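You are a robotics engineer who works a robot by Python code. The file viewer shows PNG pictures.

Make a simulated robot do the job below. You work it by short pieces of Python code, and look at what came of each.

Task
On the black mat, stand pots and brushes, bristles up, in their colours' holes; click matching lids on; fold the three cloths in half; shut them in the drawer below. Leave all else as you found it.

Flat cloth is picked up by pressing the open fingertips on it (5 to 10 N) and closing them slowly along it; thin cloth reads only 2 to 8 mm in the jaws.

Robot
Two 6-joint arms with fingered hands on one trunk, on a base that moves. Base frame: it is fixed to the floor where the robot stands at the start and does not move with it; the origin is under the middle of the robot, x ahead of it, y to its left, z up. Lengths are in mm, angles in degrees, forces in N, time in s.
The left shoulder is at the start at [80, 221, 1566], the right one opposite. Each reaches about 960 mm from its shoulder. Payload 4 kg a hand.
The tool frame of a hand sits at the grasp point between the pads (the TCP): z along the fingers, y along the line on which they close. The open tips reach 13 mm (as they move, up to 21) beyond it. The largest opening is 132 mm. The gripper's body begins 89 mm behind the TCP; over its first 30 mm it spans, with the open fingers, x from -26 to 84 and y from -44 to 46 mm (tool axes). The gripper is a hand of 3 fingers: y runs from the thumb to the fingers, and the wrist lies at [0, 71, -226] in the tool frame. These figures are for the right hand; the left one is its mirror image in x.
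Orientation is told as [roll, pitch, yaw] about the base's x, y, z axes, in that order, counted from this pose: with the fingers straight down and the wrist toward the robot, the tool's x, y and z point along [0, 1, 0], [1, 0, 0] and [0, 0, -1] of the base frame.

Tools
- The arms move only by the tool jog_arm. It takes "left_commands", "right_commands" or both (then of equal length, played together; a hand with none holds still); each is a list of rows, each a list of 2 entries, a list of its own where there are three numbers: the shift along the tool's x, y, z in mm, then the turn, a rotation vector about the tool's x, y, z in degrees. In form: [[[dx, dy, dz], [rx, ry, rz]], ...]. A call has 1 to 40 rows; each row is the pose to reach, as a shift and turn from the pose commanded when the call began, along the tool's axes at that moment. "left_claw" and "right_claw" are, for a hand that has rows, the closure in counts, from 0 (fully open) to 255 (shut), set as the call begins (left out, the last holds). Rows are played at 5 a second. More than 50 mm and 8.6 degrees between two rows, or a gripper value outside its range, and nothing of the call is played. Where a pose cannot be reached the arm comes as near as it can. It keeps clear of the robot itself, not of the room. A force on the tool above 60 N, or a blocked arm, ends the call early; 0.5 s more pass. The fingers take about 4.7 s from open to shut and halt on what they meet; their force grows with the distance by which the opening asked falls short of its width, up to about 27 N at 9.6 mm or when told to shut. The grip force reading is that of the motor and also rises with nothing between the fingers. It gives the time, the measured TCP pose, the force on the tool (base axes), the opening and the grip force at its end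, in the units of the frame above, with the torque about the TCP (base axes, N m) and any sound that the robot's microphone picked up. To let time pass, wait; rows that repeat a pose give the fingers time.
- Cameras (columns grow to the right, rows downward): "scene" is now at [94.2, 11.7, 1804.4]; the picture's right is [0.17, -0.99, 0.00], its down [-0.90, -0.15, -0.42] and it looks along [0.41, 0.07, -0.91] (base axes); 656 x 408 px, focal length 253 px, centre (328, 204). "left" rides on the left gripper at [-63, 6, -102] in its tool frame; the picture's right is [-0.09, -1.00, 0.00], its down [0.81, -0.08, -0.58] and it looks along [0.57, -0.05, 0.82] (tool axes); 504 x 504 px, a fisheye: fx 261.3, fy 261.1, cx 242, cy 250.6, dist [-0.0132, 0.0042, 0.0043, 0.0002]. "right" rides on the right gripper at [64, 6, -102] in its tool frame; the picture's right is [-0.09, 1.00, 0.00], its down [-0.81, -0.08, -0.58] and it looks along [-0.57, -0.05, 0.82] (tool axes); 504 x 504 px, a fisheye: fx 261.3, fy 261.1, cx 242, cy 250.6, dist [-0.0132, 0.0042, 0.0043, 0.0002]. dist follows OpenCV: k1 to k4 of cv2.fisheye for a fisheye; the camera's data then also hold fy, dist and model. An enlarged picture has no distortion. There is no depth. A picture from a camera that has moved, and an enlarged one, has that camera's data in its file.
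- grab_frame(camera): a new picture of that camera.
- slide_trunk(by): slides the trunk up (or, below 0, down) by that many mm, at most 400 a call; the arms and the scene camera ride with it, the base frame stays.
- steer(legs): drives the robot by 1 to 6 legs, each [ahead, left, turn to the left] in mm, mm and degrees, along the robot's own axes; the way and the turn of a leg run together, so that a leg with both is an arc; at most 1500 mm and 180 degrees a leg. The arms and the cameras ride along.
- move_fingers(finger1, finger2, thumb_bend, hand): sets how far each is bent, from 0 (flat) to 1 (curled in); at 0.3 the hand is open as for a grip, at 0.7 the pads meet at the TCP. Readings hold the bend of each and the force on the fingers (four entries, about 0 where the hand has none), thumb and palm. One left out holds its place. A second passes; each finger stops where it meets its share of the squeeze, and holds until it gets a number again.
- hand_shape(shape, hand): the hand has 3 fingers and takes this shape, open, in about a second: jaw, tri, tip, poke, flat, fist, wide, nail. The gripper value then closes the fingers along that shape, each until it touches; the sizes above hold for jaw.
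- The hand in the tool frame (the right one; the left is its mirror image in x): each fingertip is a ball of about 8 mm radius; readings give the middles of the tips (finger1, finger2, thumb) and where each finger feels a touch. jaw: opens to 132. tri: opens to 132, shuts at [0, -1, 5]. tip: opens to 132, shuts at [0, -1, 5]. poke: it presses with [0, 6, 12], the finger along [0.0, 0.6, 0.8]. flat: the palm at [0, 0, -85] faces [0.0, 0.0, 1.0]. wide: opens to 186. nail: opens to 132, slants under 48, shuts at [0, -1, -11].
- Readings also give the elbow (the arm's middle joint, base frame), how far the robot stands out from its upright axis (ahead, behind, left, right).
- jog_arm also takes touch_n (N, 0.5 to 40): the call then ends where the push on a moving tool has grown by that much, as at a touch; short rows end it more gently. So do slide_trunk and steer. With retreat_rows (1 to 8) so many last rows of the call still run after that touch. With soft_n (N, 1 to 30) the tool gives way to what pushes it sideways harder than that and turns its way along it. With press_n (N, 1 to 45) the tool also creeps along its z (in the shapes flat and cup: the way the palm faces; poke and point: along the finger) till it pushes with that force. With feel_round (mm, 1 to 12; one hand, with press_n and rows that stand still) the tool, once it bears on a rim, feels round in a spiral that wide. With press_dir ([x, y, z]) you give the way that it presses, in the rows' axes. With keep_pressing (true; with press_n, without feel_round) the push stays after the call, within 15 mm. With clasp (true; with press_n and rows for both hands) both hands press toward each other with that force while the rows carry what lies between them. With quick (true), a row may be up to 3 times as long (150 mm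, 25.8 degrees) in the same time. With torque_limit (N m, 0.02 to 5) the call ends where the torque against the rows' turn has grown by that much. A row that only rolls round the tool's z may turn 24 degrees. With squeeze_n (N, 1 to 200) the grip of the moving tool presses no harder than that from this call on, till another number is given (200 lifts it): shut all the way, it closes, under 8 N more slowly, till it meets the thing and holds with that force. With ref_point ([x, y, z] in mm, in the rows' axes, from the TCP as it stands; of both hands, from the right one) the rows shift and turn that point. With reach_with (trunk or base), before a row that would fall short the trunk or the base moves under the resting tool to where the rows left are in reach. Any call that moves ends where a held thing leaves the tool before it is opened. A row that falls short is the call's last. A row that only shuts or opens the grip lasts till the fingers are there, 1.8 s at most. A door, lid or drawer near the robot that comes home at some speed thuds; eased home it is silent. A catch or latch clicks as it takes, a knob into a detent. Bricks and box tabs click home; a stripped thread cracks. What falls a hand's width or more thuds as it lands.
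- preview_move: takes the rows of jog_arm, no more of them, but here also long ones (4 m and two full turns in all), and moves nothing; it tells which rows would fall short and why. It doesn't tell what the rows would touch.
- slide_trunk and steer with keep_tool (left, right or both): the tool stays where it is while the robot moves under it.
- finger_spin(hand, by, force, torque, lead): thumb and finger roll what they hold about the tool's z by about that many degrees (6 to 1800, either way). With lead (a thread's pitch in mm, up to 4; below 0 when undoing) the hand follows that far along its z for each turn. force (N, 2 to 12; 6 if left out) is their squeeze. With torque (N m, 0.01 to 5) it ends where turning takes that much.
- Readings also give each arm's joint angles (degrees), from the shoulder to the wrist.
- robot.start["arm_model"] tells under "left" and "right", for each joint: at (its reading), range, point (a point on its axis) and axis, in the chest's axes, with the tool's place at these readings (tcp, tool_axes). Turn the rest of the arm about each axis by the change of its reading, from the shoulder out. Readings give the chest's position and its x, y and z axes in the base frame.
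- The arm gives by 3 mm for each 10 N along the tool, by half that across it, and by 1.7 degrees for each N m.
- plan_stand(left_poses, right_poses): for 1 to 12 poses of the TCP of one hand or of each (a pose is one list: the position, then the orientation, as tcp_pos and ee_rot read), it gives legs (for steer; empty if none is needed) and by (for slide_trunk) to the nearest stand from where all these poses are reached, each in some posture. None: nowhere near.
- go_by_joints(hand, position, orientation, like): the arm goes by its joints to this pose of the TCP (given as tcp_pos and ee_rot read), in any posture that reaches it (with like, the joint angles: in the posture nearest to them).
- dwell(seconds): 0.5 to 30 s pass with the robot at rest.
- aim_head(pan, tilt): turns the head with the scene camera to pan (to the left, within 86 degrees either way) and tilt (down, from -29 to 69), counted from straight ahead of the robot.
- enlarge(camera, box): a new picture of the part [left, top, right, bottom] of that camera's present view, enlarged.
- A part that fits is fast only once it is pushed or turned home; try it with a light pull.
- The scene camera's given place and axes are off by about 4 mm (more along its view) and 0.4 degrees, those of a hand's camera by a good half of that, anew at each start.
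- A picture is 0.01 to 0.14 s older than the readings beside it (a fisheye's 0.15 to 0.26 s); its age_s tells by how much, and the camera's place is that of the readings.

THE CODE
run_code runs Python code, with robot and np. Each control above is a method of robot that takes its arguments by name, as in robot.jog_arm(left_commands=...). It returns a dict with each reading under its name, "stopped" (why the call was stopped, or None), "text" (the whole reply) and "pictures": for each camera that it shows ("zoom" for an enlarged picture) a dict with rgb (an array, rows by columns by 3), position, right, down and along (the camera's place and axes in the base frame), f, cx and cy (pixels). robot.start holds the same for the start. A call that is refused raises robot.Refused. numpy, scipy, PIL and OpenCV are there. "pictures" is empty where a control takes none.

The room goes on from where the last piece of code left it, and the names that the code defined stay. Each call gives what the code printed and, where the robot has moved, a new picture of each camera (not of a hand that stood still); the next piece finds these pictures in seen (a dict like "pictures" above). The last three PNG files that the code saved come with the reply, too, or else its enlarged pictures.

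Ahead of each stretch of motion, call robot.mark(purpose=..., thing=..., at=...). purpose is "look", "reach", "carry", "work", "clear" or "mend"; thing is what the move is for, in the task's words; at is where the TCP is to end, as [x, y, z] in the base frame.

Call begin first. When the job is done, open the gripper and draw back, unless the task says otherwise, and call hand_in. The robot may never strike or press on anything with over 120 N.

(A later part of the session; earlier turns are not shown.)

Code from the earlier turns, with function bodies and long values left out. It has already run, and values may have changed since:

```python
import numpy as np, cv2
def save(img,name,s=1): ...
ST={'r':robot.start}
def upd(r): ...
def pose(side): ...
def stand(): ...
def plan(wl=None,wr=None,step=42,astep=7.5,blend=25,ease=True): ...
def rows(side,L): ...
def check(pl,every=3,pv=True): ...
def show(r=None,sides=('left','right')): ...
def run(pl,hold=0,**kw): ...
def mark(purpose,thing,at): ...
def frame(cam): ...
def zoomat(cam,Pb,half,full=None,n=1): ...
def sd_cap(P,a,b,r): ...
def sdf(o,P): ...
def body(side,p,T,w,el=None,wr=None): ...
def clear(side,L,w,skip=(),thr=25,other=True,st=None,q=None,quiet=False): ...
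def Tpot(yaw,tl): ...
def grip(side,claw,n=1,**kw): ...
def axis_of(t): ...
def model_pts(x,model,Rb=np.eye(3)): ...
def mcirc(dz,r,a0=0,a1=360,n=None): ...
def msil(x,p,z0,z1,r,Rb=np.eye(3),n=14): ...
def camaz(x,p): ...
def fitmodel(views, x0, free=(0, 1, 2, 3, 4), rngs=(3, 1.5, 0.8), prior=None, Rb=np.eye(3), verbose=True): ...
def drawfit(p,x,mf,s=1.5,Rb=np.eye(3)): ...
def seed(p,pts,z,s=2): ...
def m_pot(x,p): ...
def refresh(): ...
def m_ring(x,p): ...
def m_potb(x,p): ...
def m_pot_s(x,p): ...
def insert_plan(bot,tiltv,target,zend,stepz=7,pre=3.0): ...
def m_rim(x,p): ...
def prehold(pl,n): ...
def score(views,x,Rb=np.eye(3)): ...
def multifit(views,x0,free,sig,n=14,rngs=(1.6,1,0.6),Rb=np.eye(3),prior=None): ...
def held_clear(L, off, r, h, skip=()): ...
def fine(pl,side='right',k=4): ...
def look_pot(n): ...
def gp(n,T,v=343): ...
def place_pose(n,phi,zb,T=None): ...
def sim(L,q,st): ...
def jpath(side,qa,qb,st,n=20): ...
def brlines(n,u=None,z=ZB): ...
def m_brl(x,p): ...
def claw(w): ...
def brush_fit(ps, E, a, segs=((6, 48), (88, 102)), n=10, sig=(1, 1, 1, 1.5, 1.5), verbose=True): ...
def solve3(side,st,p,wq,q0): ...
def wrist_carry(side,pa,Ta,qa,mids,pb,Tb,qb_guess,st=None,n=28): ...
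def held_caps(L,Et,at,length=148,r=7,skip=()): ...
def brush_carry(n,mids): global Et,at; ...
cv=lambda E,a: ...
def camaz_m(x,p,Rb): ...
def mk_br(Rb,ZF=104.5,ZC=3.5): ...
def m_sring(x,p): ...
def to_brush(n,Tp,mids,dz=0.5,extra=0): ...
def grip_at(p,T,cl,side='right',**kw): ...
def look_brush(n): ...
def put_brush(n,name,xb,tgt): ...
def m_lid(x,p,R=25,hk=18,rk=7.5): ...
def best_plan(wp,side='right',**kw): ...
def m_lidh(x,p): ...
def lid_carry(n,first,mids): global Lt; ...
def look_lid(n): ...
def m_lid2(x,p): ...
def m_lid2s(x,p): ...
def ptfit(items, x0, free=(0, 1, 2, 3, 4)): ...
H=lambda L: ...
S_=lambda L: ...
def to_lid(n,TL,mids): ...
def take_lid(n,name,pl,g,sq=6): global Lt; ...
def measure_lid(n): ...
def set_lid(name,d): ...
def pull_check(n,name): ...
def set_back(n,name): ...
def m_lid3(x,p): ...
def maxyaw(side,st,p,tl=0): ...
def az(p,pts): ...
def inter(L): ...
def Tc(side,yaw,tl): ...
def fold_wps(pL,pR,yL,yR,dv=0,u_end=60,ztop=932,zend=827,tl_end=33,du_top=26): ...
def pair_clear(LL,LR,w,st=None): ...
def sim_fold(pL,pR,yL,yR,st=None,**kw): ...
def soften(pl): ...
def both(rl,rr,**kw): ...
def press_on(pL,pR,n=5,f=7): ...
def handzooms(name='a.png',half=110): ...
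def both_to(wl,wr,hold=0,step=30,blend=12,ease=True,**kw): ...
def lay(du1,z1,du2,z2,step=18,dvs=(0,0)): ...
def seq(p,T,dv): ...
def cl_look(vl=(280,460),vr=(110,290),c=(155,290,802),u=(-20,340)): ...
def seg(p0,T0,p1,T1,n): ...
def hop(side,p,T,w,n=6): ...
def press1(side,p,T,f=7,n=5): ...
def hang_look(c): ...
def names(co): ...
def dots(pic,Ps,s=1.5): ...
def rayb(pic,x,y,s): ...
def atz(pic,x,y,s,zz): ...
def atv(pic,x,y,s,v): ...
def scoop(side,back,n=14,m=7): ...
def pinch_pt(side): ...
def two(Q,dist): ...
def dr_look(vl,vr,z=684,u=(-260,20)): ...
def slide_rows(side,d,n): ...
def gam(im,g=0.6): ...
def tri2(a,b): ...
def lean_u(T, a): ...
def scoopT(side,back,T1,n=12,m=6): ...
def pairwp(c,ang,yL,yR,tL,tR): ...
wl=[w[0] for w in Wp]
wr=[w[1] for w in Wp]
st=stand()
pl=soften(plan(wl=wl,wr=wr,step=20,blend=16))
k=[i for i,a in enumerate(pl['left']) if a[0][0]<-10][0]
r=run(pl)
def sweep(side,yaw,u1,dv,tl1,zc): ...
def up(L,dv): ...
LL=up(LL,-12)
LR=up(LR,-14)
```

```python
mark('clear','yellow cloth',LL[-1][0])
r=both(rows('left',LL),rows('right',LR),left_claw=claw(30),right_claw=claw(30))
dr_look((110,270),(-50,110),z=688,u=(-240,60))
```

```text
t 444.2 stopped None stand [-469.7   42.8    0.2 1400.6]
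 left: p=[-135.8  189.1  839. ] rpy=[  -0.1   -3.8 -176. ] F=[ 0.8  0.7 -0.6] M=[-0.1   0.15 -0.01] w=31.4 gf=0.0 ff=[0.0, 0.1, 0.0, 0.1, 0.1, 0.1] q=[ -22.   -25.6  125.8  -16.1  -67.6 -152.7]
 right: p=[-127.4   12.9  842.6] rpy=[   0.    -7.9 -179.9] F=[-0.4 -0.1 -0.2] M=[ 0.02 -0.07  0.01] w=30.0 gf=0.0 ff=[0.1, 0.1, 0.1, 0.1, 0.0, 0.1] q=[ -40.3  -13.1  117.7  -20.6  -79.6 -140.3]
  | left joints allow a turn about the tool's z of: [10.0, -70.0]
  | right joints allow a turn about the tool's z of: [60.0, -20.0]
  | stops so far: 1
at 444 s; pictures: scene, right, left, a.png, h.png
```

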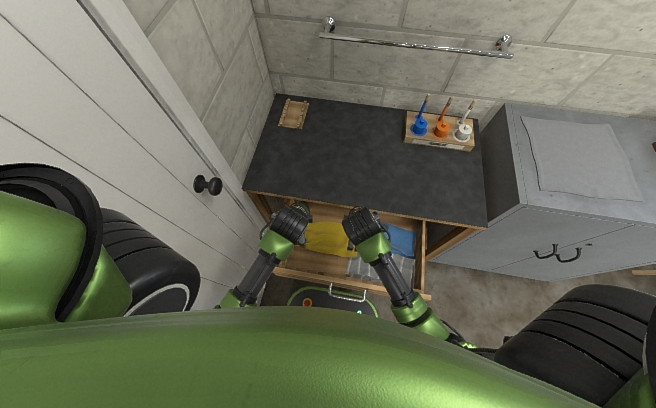

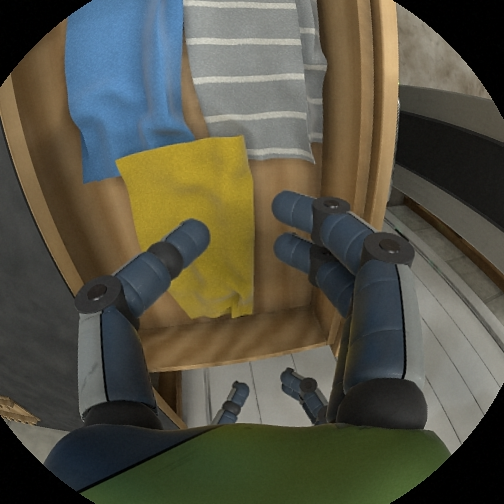

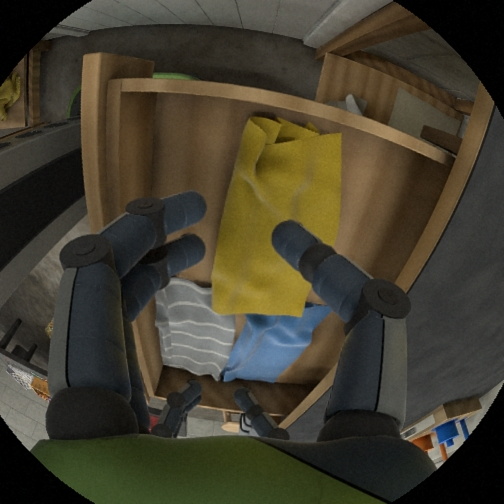

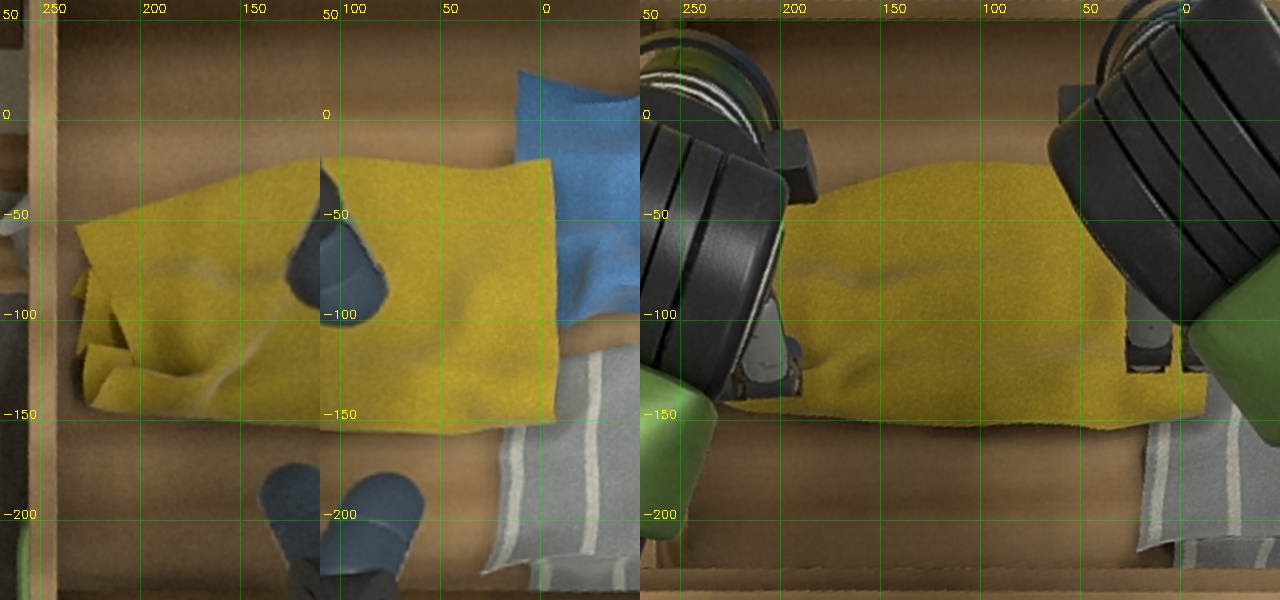

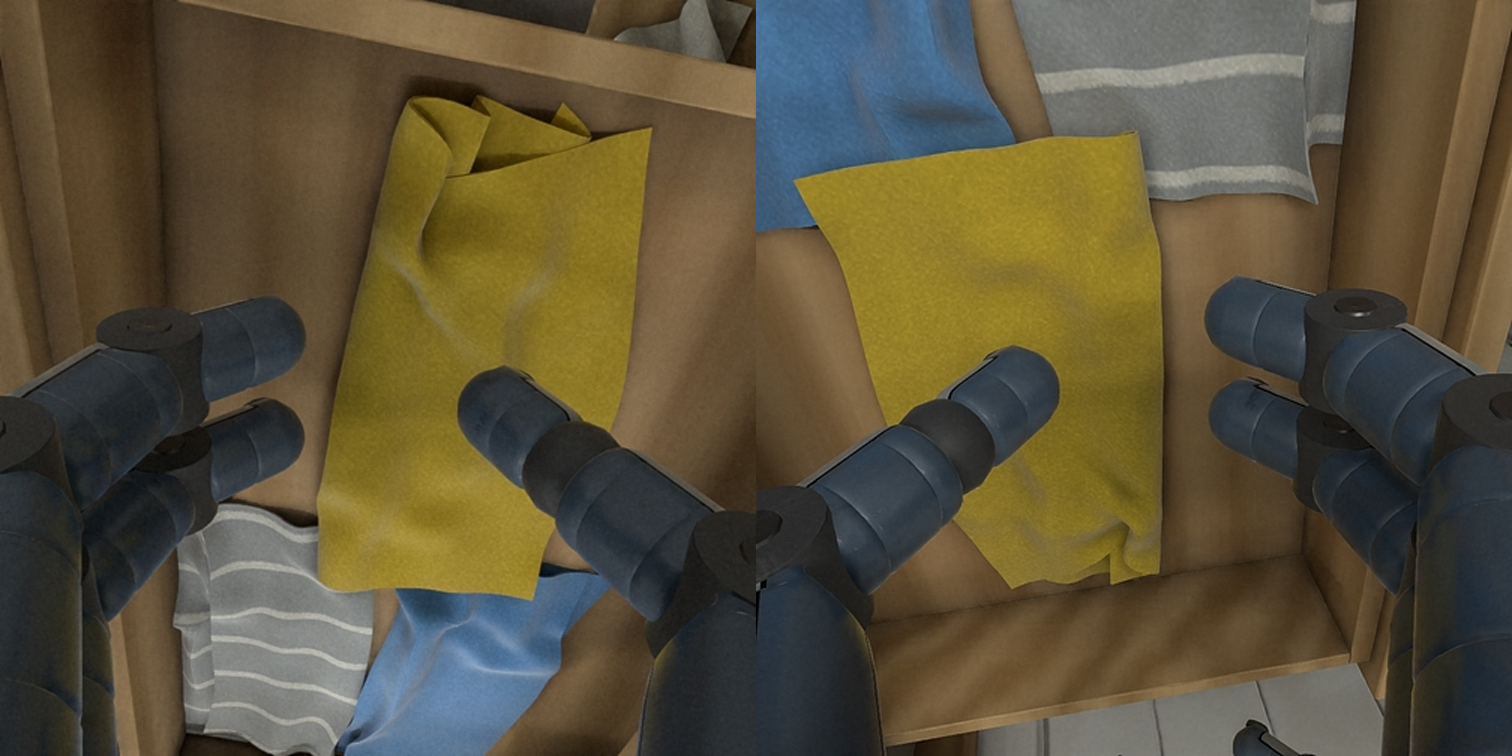

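```python
F=frame('left'); z=zoomat('left',(-100,215,690),55,F,1); save(gam(z['rgb'],0.75) if 'gam' in globals() else z['rgb'],'a.png',2)
F2=frame('right'); z2=zoomat('right',(-100,215,690),42,F2,1); save(z2['rgb'],'b.png',2)
z3=zoomat('right',(-85,0,690),75,F2,1); save(z3['rgb'],'c.png',2)
```

```text
at 444 s; pictures: a.png, b.png, c.png
```

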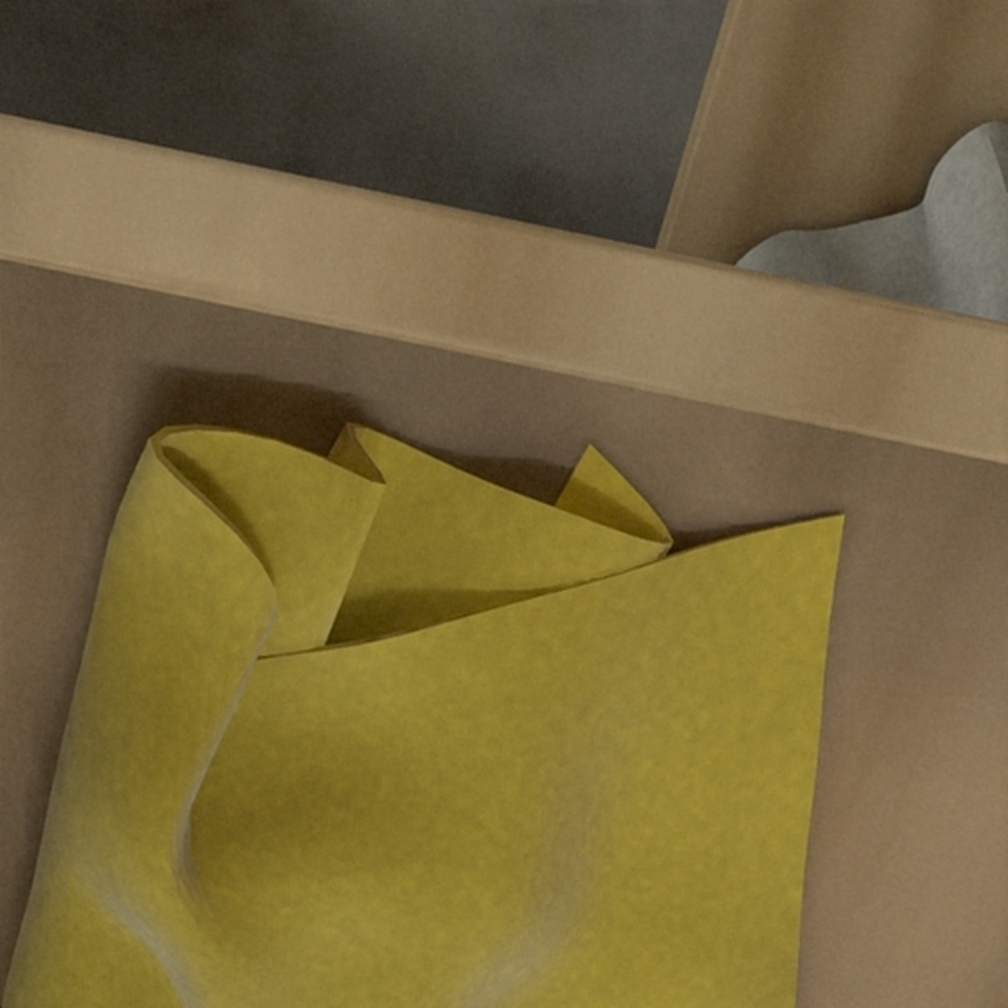

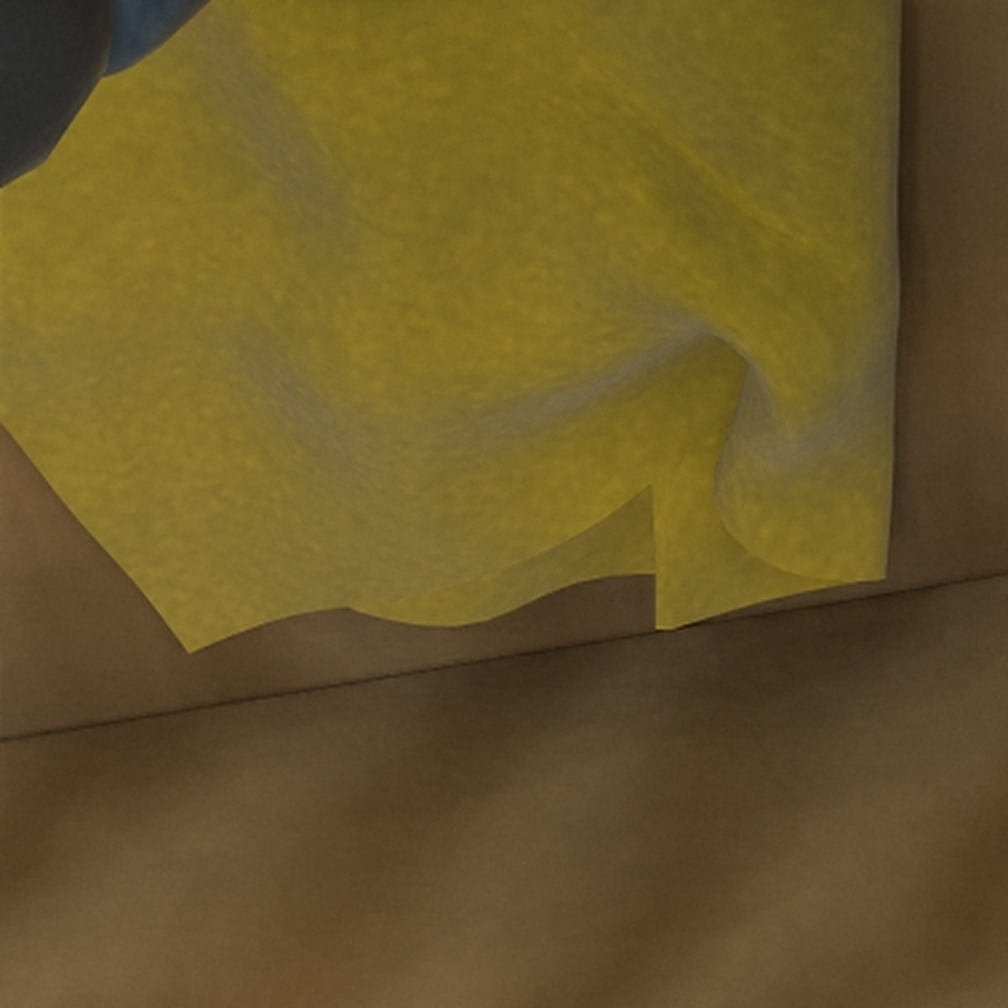

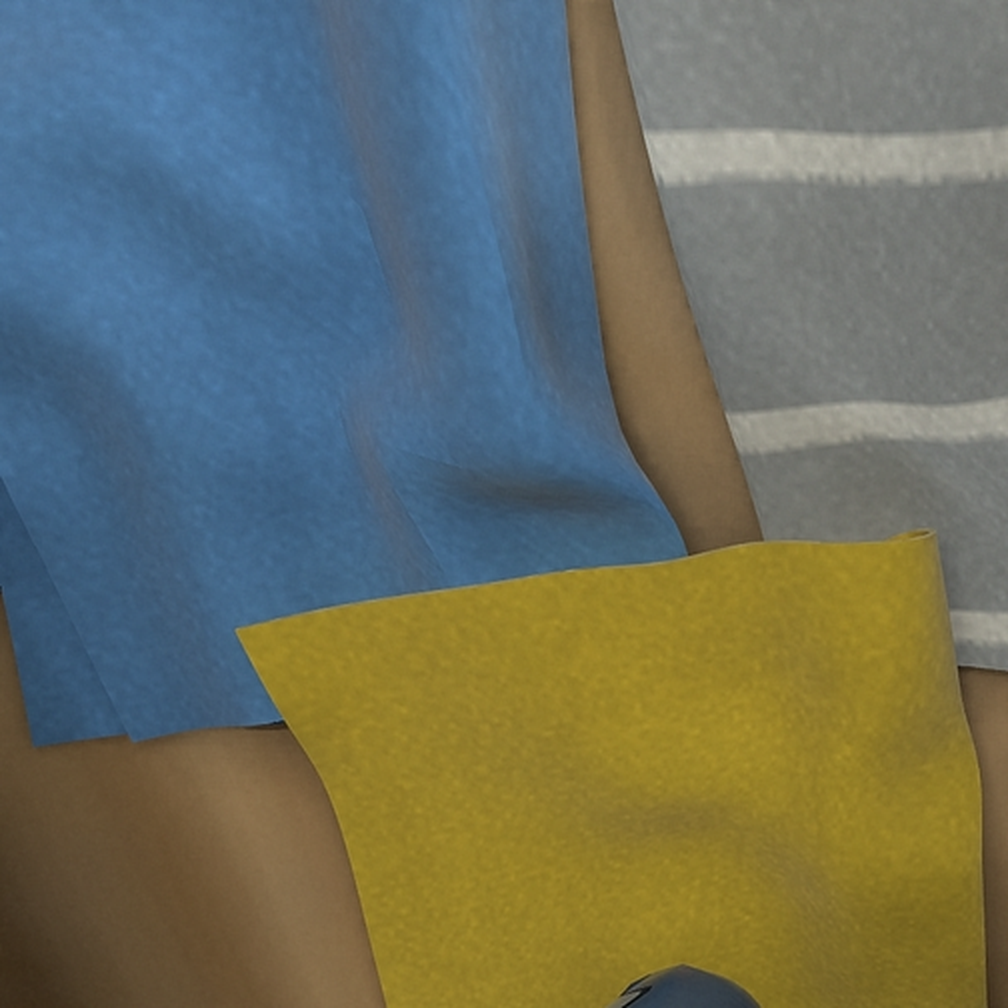

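```python
TLy=Tc('left',178,10); TRy=Tc('right',178,2)
gL=np.array([-137.5,207,707.]); gR=np.array([-144.5,39,705.])
pl=soften(plan(wl=[(gL+[0,-3,55],TLy),(gL,TLy)],wr=[(gR+[0,-3,55],TRy),(gR,TRy)],step=26,blend=20))
clear('left',pl['left'],28,thr=40,other=False); clear('right',pl['right'],28,thr=40,other=False); pair_clear(pl['left'],pl['right'],28); check(pl,20)
```

```text
left n=8 ikerr=0.0 qmin=[ -23.  -32.  102.  -37.  -62. -152.] qmax=[ -22.  -27.  124.  -17.  -30. -130.] dq=9 {'dfloor': (4.9, 'tip', 7), 'dwL': (20.2, 'fing', 7), 'dwF': (25.4, 'fing', 7), 'dfront': (37.4, 'fing', 7)}
 right n=8 ikerr=0.0 qmin=[ -52.  -16.   93.  -39.  -77. -137.] qmax=[ -42.  -14.  116.  -23.  -59. -111.] dq=7 {'dfloor': (5.9, 'tip', 7), 'dwF': (24.8, 'fing', 7), 'dfront': (36.8, 'fing', 5)}
 pair (np.float64(37.1), 'wrist', 'wrist', 7)
left 8 rows
  0 p=[-136.1  191.5  826.4] e= 0.0 dq=   5 q=[ -21.6  -27.2  124.   -17.2  -62.3 -151.6] el=[-520.9  313.2 1049.9] wr=[-200.6  187.4 1053.8]
  7 p=[-137.5  207.   707. ] e= 0.0 dq=   1 q=[ -22.   -30.2  102.3  -37.4  -30.  -130.4] el=[-537.9  320.9 1057.7] wr=[-246.3  204.6  916.9]
right 8 rows
  0 p=[-130.1   16.5  829.6] e= 0.0 dq=   3 q=[ -41.9  -13.6  115.5  -22.5  -76.9 -137.4] el=[-429.3 -213.  1027.2] wr=[-175.4   16.7 1061.7]
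  7 p=[-144.5   39.   705. ] e= 0.0 dq=   1 q=[ -52.4  -13.8   93.2  -39.5  -58.9 -110.6] el=[-423.1 -220.3 1027.3] wr=[-223.    41.5  928. ]
every row is in reach
left fingertips at the last pose, as now bent (base frame): [[334.0, 381.0, 698.0], [341.0, 358.0, 698.0], [383.0, 381.0, 707.0]]
right fingertips at the last pose, as now bent (base frame): [[369.0, 194.0, 699.0], [364.0, 217.0, 700.0], [413.0, 214.0, 702.0]]
at 444 s; pictures: scene
```

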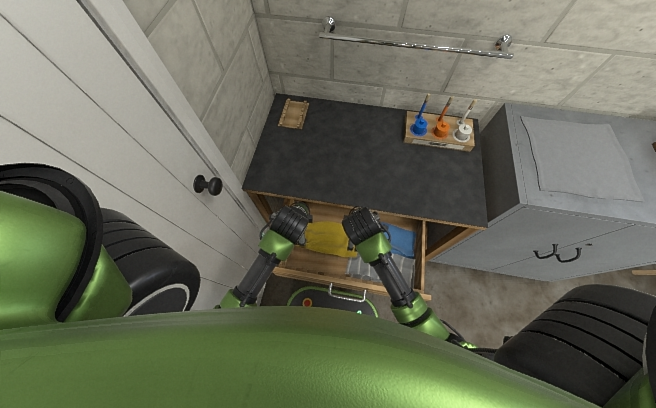

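```python
mark('mend','yellow cloth',gL)
r=run(pl,left_claw=claw(27),right_claw=claw(27))
for s in ('left','right'):
    p,T=pose(s); print([ (p+T@np.array(f)).round(1) for f in r[s+'_fingertips']])
dr_look((110,270),(-50,110),z=690,u=(-220,20))
```

```text
t 446.4 stopped None stand [-470.    42.9    0.2 1400.6]
 left: p=[-138.   207.   707.1] rpy=[   0.2    9.8 -178.3] F=[0.4 0.4 0.2] M=[-0.06  0.09  0.  ] w=26.1 gf=0.0 ff=[0.0, 0.1, 0.0, 0.0, 0.0, 0.1] q=[ -22.5  -30.4  102.6  -37.4  -30.4 -130.5]
 right: p=[-144.6   39.6  704.8] rpy=[  0.    1.9 178. ] F=[-0.1  0.   0.8] M=[0.   0.   0.02] w=27.7 gf=0.1 ff=[0.1, 0.0, 0.0, 0.0, 0.0, 0.0] q=[ -52.5  -14.    93.5  -39.5  -59.1 -110.4]
  | left joints allow a turn about the tool's z of: [0.0, -330.0]
  | right joints allow a turn about the tool's z of: [100.0, -40.0]
  | stops so far: 1
[array([-158.2,  218.6,  698.2]), array([-157.5,  194. ,  698.4]), array([-114.5,  207. ,  707.2])]
[array([-166.3,   28.6,  699.6]), array([-164.7,   51.5,  699.7]), array([-121.5,   39.3,  701.6])]
at 446 s; pictures: scene, right, left, a.png, h.png
```

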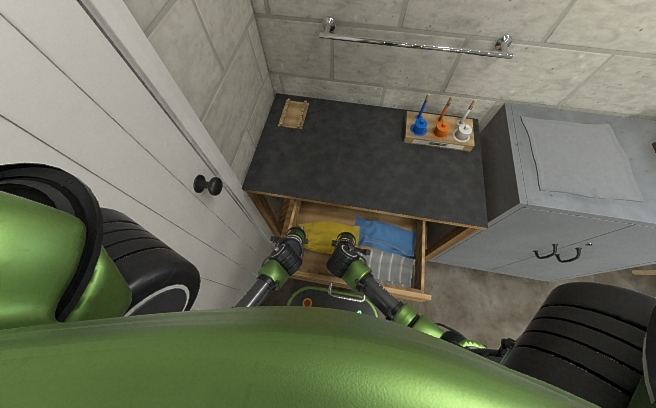

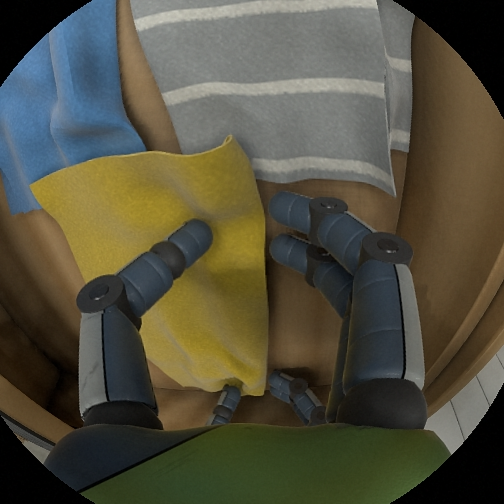

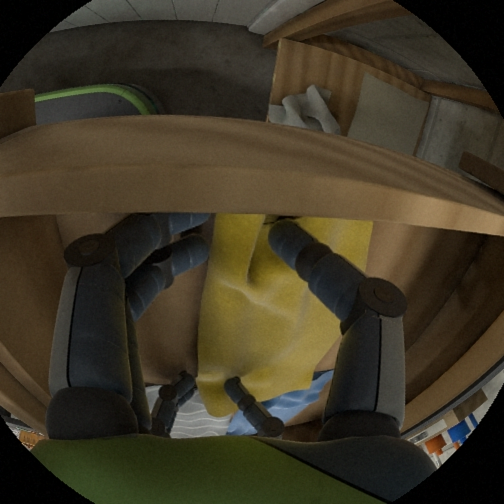

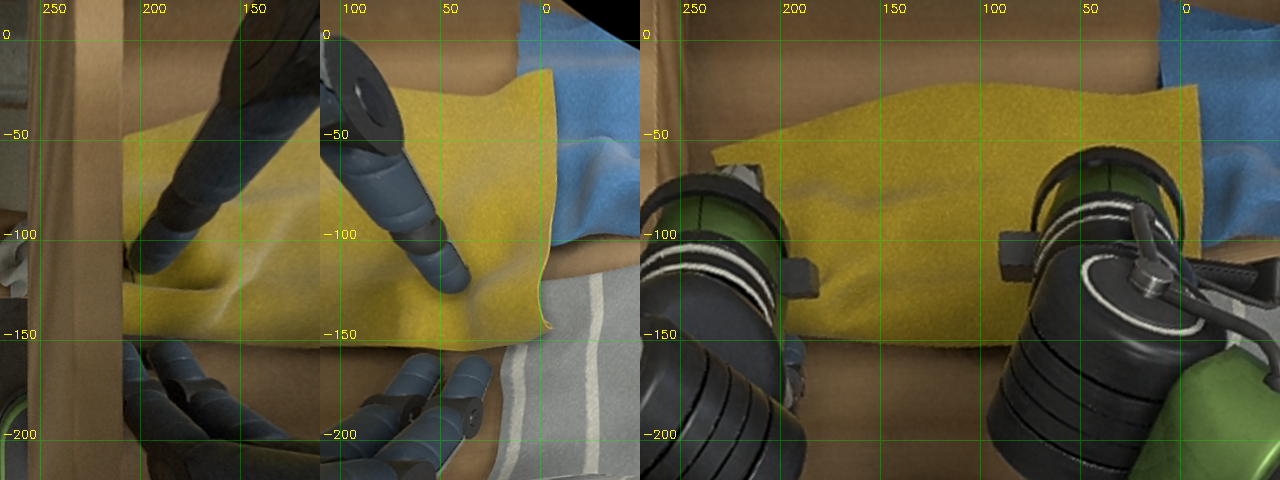

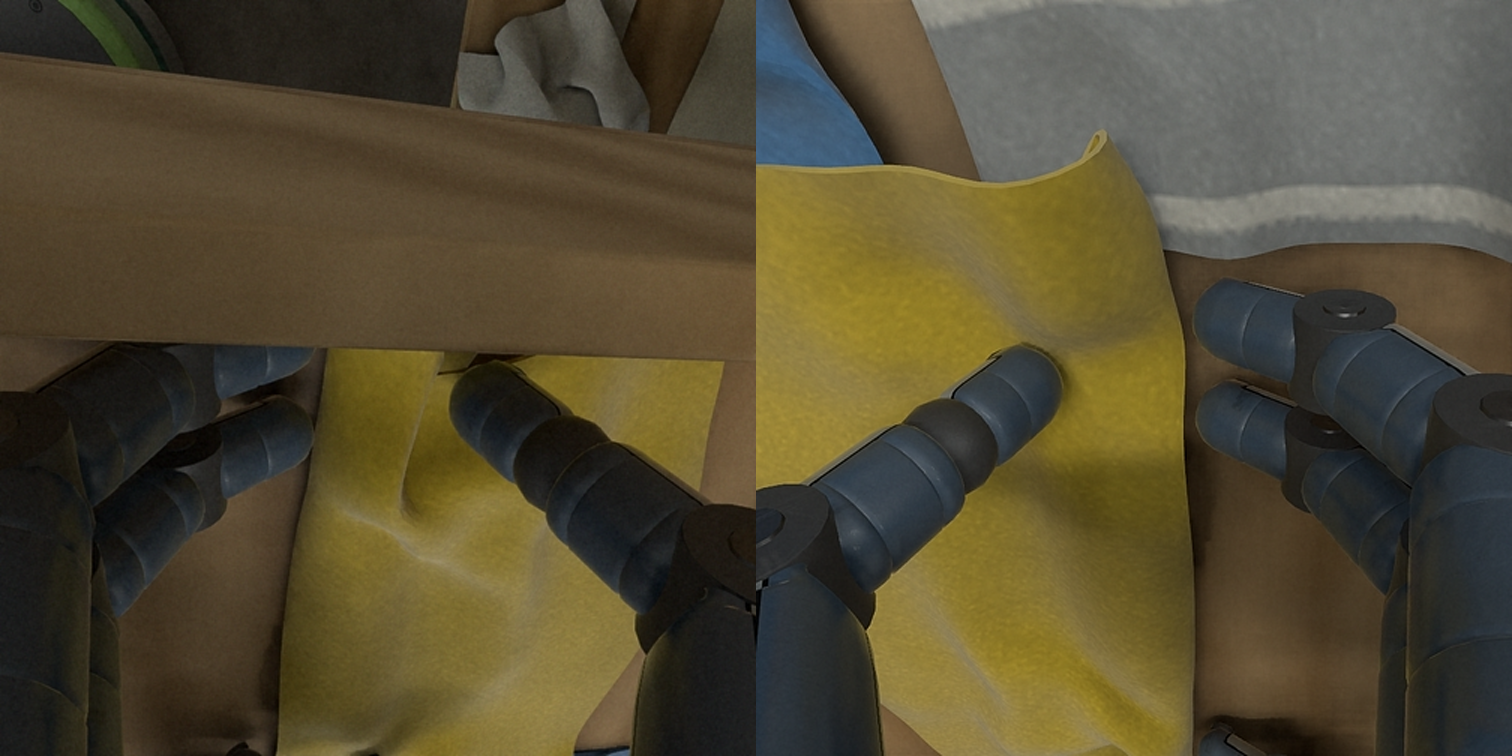

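```python
pL,TL0=pose('left'); pR,TR0=pose('right')
mark('mend','yellow cloth',pL+[0,-7,-3])
LL=[(pL+[0,-4,0],TL0),(pL+[0,-7,-1],TL0),(pL+[0,-7,-3],TL0)]; LR=[(pR+[0,0,-2],TR0),(pR+[0,0,-3],TR0),(pR+[0,0,-4],TR0)]
r=both(rows('left',LL),rows('right',LR))
r=both(scoop('left',3,n=11,m=5),scoop('right',0,n=11,m=5),left_claw=255,right_claw=255,press_n=3)
for s in ('left','right'):
    p,T=pose(s); print([ (p+T@np.array(f)).round(1) for f in r[s+'_fingertips']])
dr_look((110,270),(-50,110),z=690,u=(-220,20))
```

```text
t 447.6 stopped None stand [-470.1   42.8    0.2 1400.6]
 left: p=[-138.   200.2  703.9] rpy=[   0.2    9.8 -178.3] F=[0.4 0.6 0.1] M=[-0.09  0.1  -0.02] w=26.1 gf=0.0 ff=[0.0, 0.1, 0.1, 0.1, 0.0, 0.0] q=[ -24.8  -29.8  101.8  -39.8  -31.5 -126.9]
 right: p=[-144.7   39.9  701.5] rpy=[  0.    1.9 178. ] F=[-0.  -0.1  1.3] M=[0.   0.01 0.01] w=27.7 gf=0.1 ff=[0.0, 0.0, 0.1, 0.0, 0.0, 0.0] q=[ -52.6  -13.8   92.8  -39.7  -58.7 -110. ]
  | left joints allow a turn about the tool's z of: [0.0, -330.0]
  | right joints allow a turn about the tool's z of: [110.0, -40.0]
  | stops so far: 1
t 451.6 stopped None stand [-470.3   42.8    0.2 1400.7]
 left: p=[-139.6  200.1  701.5] rpy=[   0.2    9.9 -178.3] F=[1.5 0.8 3. ] M=[-0.03  0.04 -0.02] w=0.0 gf=26.9 ff=[1.4, 0.1, 0.0, 0.0, 0.1, 0.0] q=[ -25.1  -29.9  101.3  -40.8  -31.2 -125.7]
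 right: p=[-144.7   39.9  703. ] rpy=[  0.    1.9 178. ] F=[-0.  -0.1  2.8] M=[-0.03 -0.05  0.01] w=0.3 gf=26.9 ff=[0.1, 0.0, 0.0, 0.0, 0.0, 0.0] q=[ -52.6  -13.8   93.1  -39.7  -58.9 -110.1]
  | left_touch: [[-13.6, 3.9, 15.7], -, -]
  | left joints allow a turn about the tool's z of: [0.0, -330.0]
  | right joints allow a turn about the tool's z of: [110.0, -40.0]
  | stops so far: 1
[array([-144. ,  211.2,  695. ]), array([-142.7,  187.5,  696.1]), array([-132.4,  199.7,  698.1])]
[array([-147.1,   28. ,  698.9]), array([-146.6,   52.1,  698.5]), array([-134.8,   40.2,  700.5])]
at 452 s; pictures: scene, right, left, a.png, h.png
```

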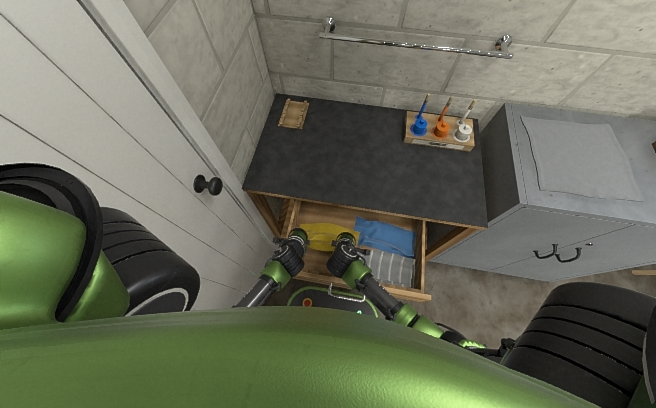

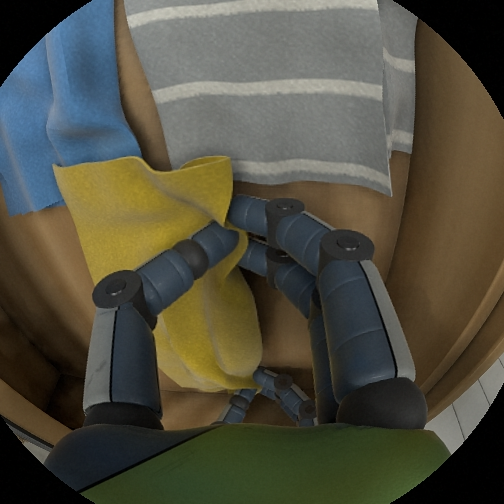

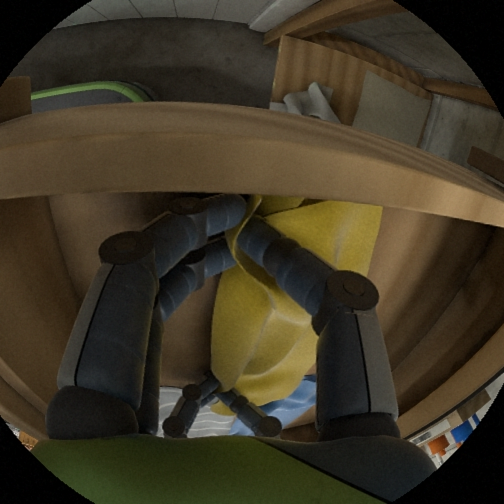

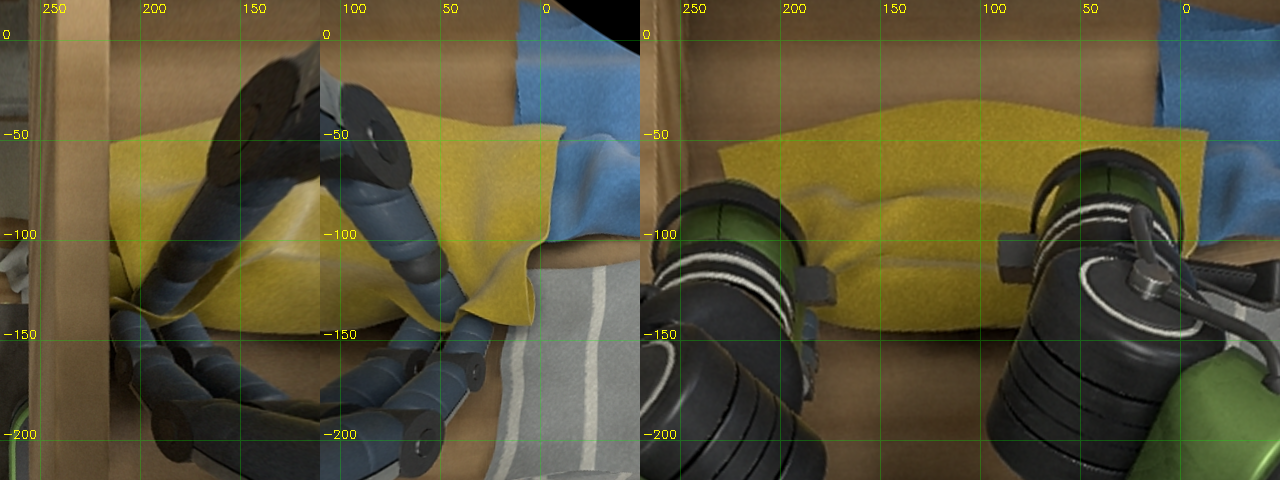

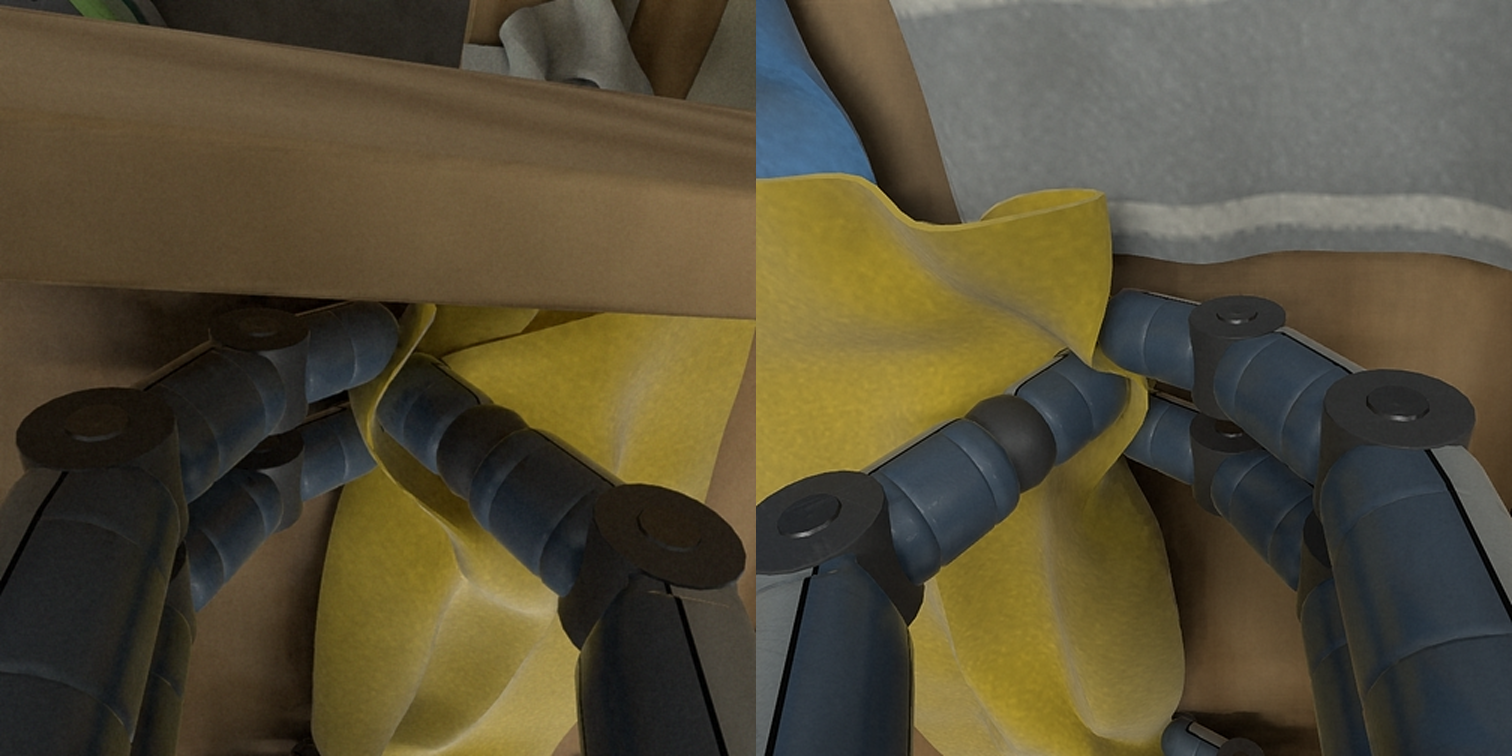

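```python
(pl_,yl),(pr_,yr)=pinch_pt('left'),pinch_pt('right'); print(pl_,yl,pr_,yr,np.linalg.norm(pl_-pr_))
D=np.linalg.norm(pl_-pr_)+2
Wp=[pairwp((-132,119,740),0,178,178,10,4),pairwp((-105,115,835),0,177,180,10,8),pairwp((-70,108,930),0,176,182,10,10),pairwp((40,100,950),0,175,183,12,12),pairwp((175,95,942),0,174,184,16,16)]
wl=[w[0] for w in Wp]; wr=[w[1] for w in Wp]
pl=soften(plan(wl=wl,wr=wr,step=32,blend=30))
check(pl,3); clear('left',pl['left'],0,thr=40,other=False); clear('right',pl['right'],0,thr=40,other=False); pair_clear(pl['left'],pl['right'],0)
```

```text
[-138.1  200.2  697.7] -0.8499999999999996 [-140.8   39.8  699.1] -3.7500000000000004 160.43377427735751
left 18 rows
  0 p=[-137.2  200.2  718.3] e= 0.0 dq=   4 q=[ -24.1  -30.4  104.4  -37.3  -32.8 -129.9] el=[-537.1  326.6 1058.3] wr=[-245.7  197.7  928.3]
  3 p=[-115.3  197.5  808.1] e= 0.0 dq=   5 q=[ -22.3  -30.7  120.1  -26.3  -45.3 -143.9] el=[-540.6  322.7 1059. ] wr=[-224.   194.2 1018. ]
  6 p=[-85.6 192.  895.6] e= 0.0 dq=   5 q=[ -20.9  -25.3  131.5  -20.7  -60.5 -152.8] el=[-511.3  307.6 1045.7] wr=[-194.3  187.6 1105.5]
  9 p=[-15.6 185.1 943.9] e= 0.0 dq=   5 q=[ -17.6  -12.2  129.8  -17.3  -69.6 -158.9] el=[-433.7  275.7 1026.5] wr=[-127.9  179.6 1151.9]
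 12 p=[ 76.1 179.7 951.5] e= 0.0 dq=   5 q=[ -14.6    0.6  117.5  -16.   -67.5 -160.8] el=[-352.9  252.7 1026.7] wr=[ -43.7  173.3 1155.2]
 15 p=[160.8 176.6 946.4] e= 0.0 dq=   4 q=[ -12.6   10.9  103.   -16.   -60.6 -160.2] el=[-288.   239.9 1040.3] wr=[  32.2  169.4 1144.6]
 17 p=[173.1 176.1 945.6] e= 0.0 dq=   1 q=[ -12.4   12.4  100.7  -16.1  -59.4 -160. ] el=[-278.6  238.3 1043.3] wr=[  43.3  168.8 1143.1]
right 18 rows
  0 p=[-141.2   39.1  719.5] e= 0.0 dq=   3 q=[ -52.3  -14.2   95.9  -39.4  -60.3 -112. ] el=[-425.5 -222.4 1027.8] wr=[-222.6   41.7  941.5]
  3 p=[-117.7   35.1  808.7] e= 0.0 dq=   5 q=[ -50.2  -15.8  111.2  -37.9  -67.  -122.8] el=[-433.7 -229.2 1029.5] wr=[-214.4   35.9 1024.4]
  6 p=[-88.1  29.5 895.9] e= 0.0 dq=   5 q=[ -46.   -13.2  122.9  -34.   -73.7 -136.2] el=[-425.5 -213.7 1026.9] wr=[-194.    28.  1107.3]
  9 p=[-17.8  22.5 943.5] e= 0.0 dq=   4 q=[ -36.9   -4.5  122.4  -27.6  -74.6 -148.9] el=[-385.2 -173.5 1024. ] wr=[-130.3   19.4 1151.5]
 12 p=[ 73.7  17.2 950.8] e= 0.0 dq=   4 q=[ -28.8    5.5  111.6  -22.4  -68.8 -155.9] el=[-327.3 -142.8 1031.4] wr=[ -46.3   13.1 1154.5]
 15 p=[158.   14.  945.6] e= 0.0 dq=   4 q=[ -23.8   14.5   97.9  -19.9  -60.3 -158.9] el=[-272.5 -125.4 1047.6] wr=[  29.3    9.1 1143.8]
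 17 p=[170.3  13.5 944.8] e= 0.0 dq=   1 q=[ -23.2   15.9   95.7  -19.6  -59.  -159.2] el=[-264.1 -123.3 1050.9] wr=[  40.3    8.6 1142.3]
every row is in reach
left fingertips at the last pose, as now bent (base frame): [[663.0, 423.0, 936.0], [670.0, 400.0, 938.0], [677.0, 415.0, 941.0]]
right fingertips at the last pose, as now bent (base frame): [[705.0, 239.0, 939.0], [699.0, 262.0, 938.0], [712.0, 253.0, 944.0]]
 left n=18 ikerr=0.0 qmin=[ -24.  -31.  101.  -37.  -70. -161.] qmax=[ -12.   12.  134.  -16.  -33. -130.] dq=6 {'dfloor': (18.6, 'tip', 0), 'dwL': (26.8, 'fing', 0), 'dwF': (29.5, 'fing', 0)}
 right n=18 ikerr=0.0 qmin=[ -52.  -16.   96.  -39.  -76. -159.] qmax=[ -23.   16.  126.  -20.  -59. -112.] dq=6 {'dfloor': (20.8, 'tip', 0), 'dwF': (33.0, 'fing', 0)}
 pair (np.float64(30.2), 'wrist', 'wrist', 0)
at 452 s; pictures: scene
```

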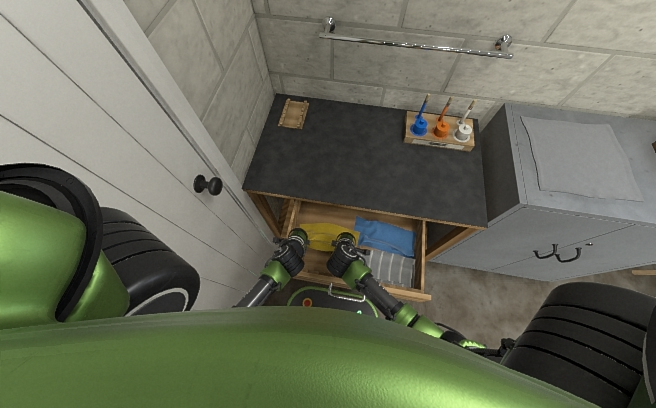

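```python
pl=soften(plan(wl=wl[:2]+[(wl[1][0]*0.5+wl[2][0]*0.5,wl[1][1])],wr=wr[:2]+[(wr[1][0]*0.5+wr[2][0]*0.5,wr[1][1])],step=26,blend=25))
mark('mend','yellow cloth',pl['left'][-1][0])
r=run(pl)
hang_look((-88,111,830))
```

```text
t 454.0 stopped None stand [-469.8   42.8    0.2 1400.6]
 left: p=[-89.5 193.4 884.8] rpy=[   0.9    9.8 -176.6] F=[-0.2  0.2 -0.7] M=[-0.09 -0.05 -0.04] w=0.0 gf=26.8 ff=[0.1, 0.0, 0.0, 0.0, 0.1, 0.0] q=[ -21.   -26.6  130.7  -20.7  -58.5 -152.2]
 right: p=[-91.8  29.3 884.2] rpy=[ -0.4   7.8 179.7] F=[-0.2  0.7 -0.2] M=[-0.05 -0.03 -0.02] w=0.3 gf=26.8 ff=[0.1, 0.0, 0.1, 0.0, 0.0, 0.0] q=[ -46.   -13.7  122.   -33.9  -74.  -133.9]
  | left joints allow a turn about the tool's z of: [10.0, -80.0]
  | right joints allow a turn about the tool's z of: [60.0, -30.0]
  | stops so far: 1
at 454 s; pictures: scene, right, left, a.png, h.png
```

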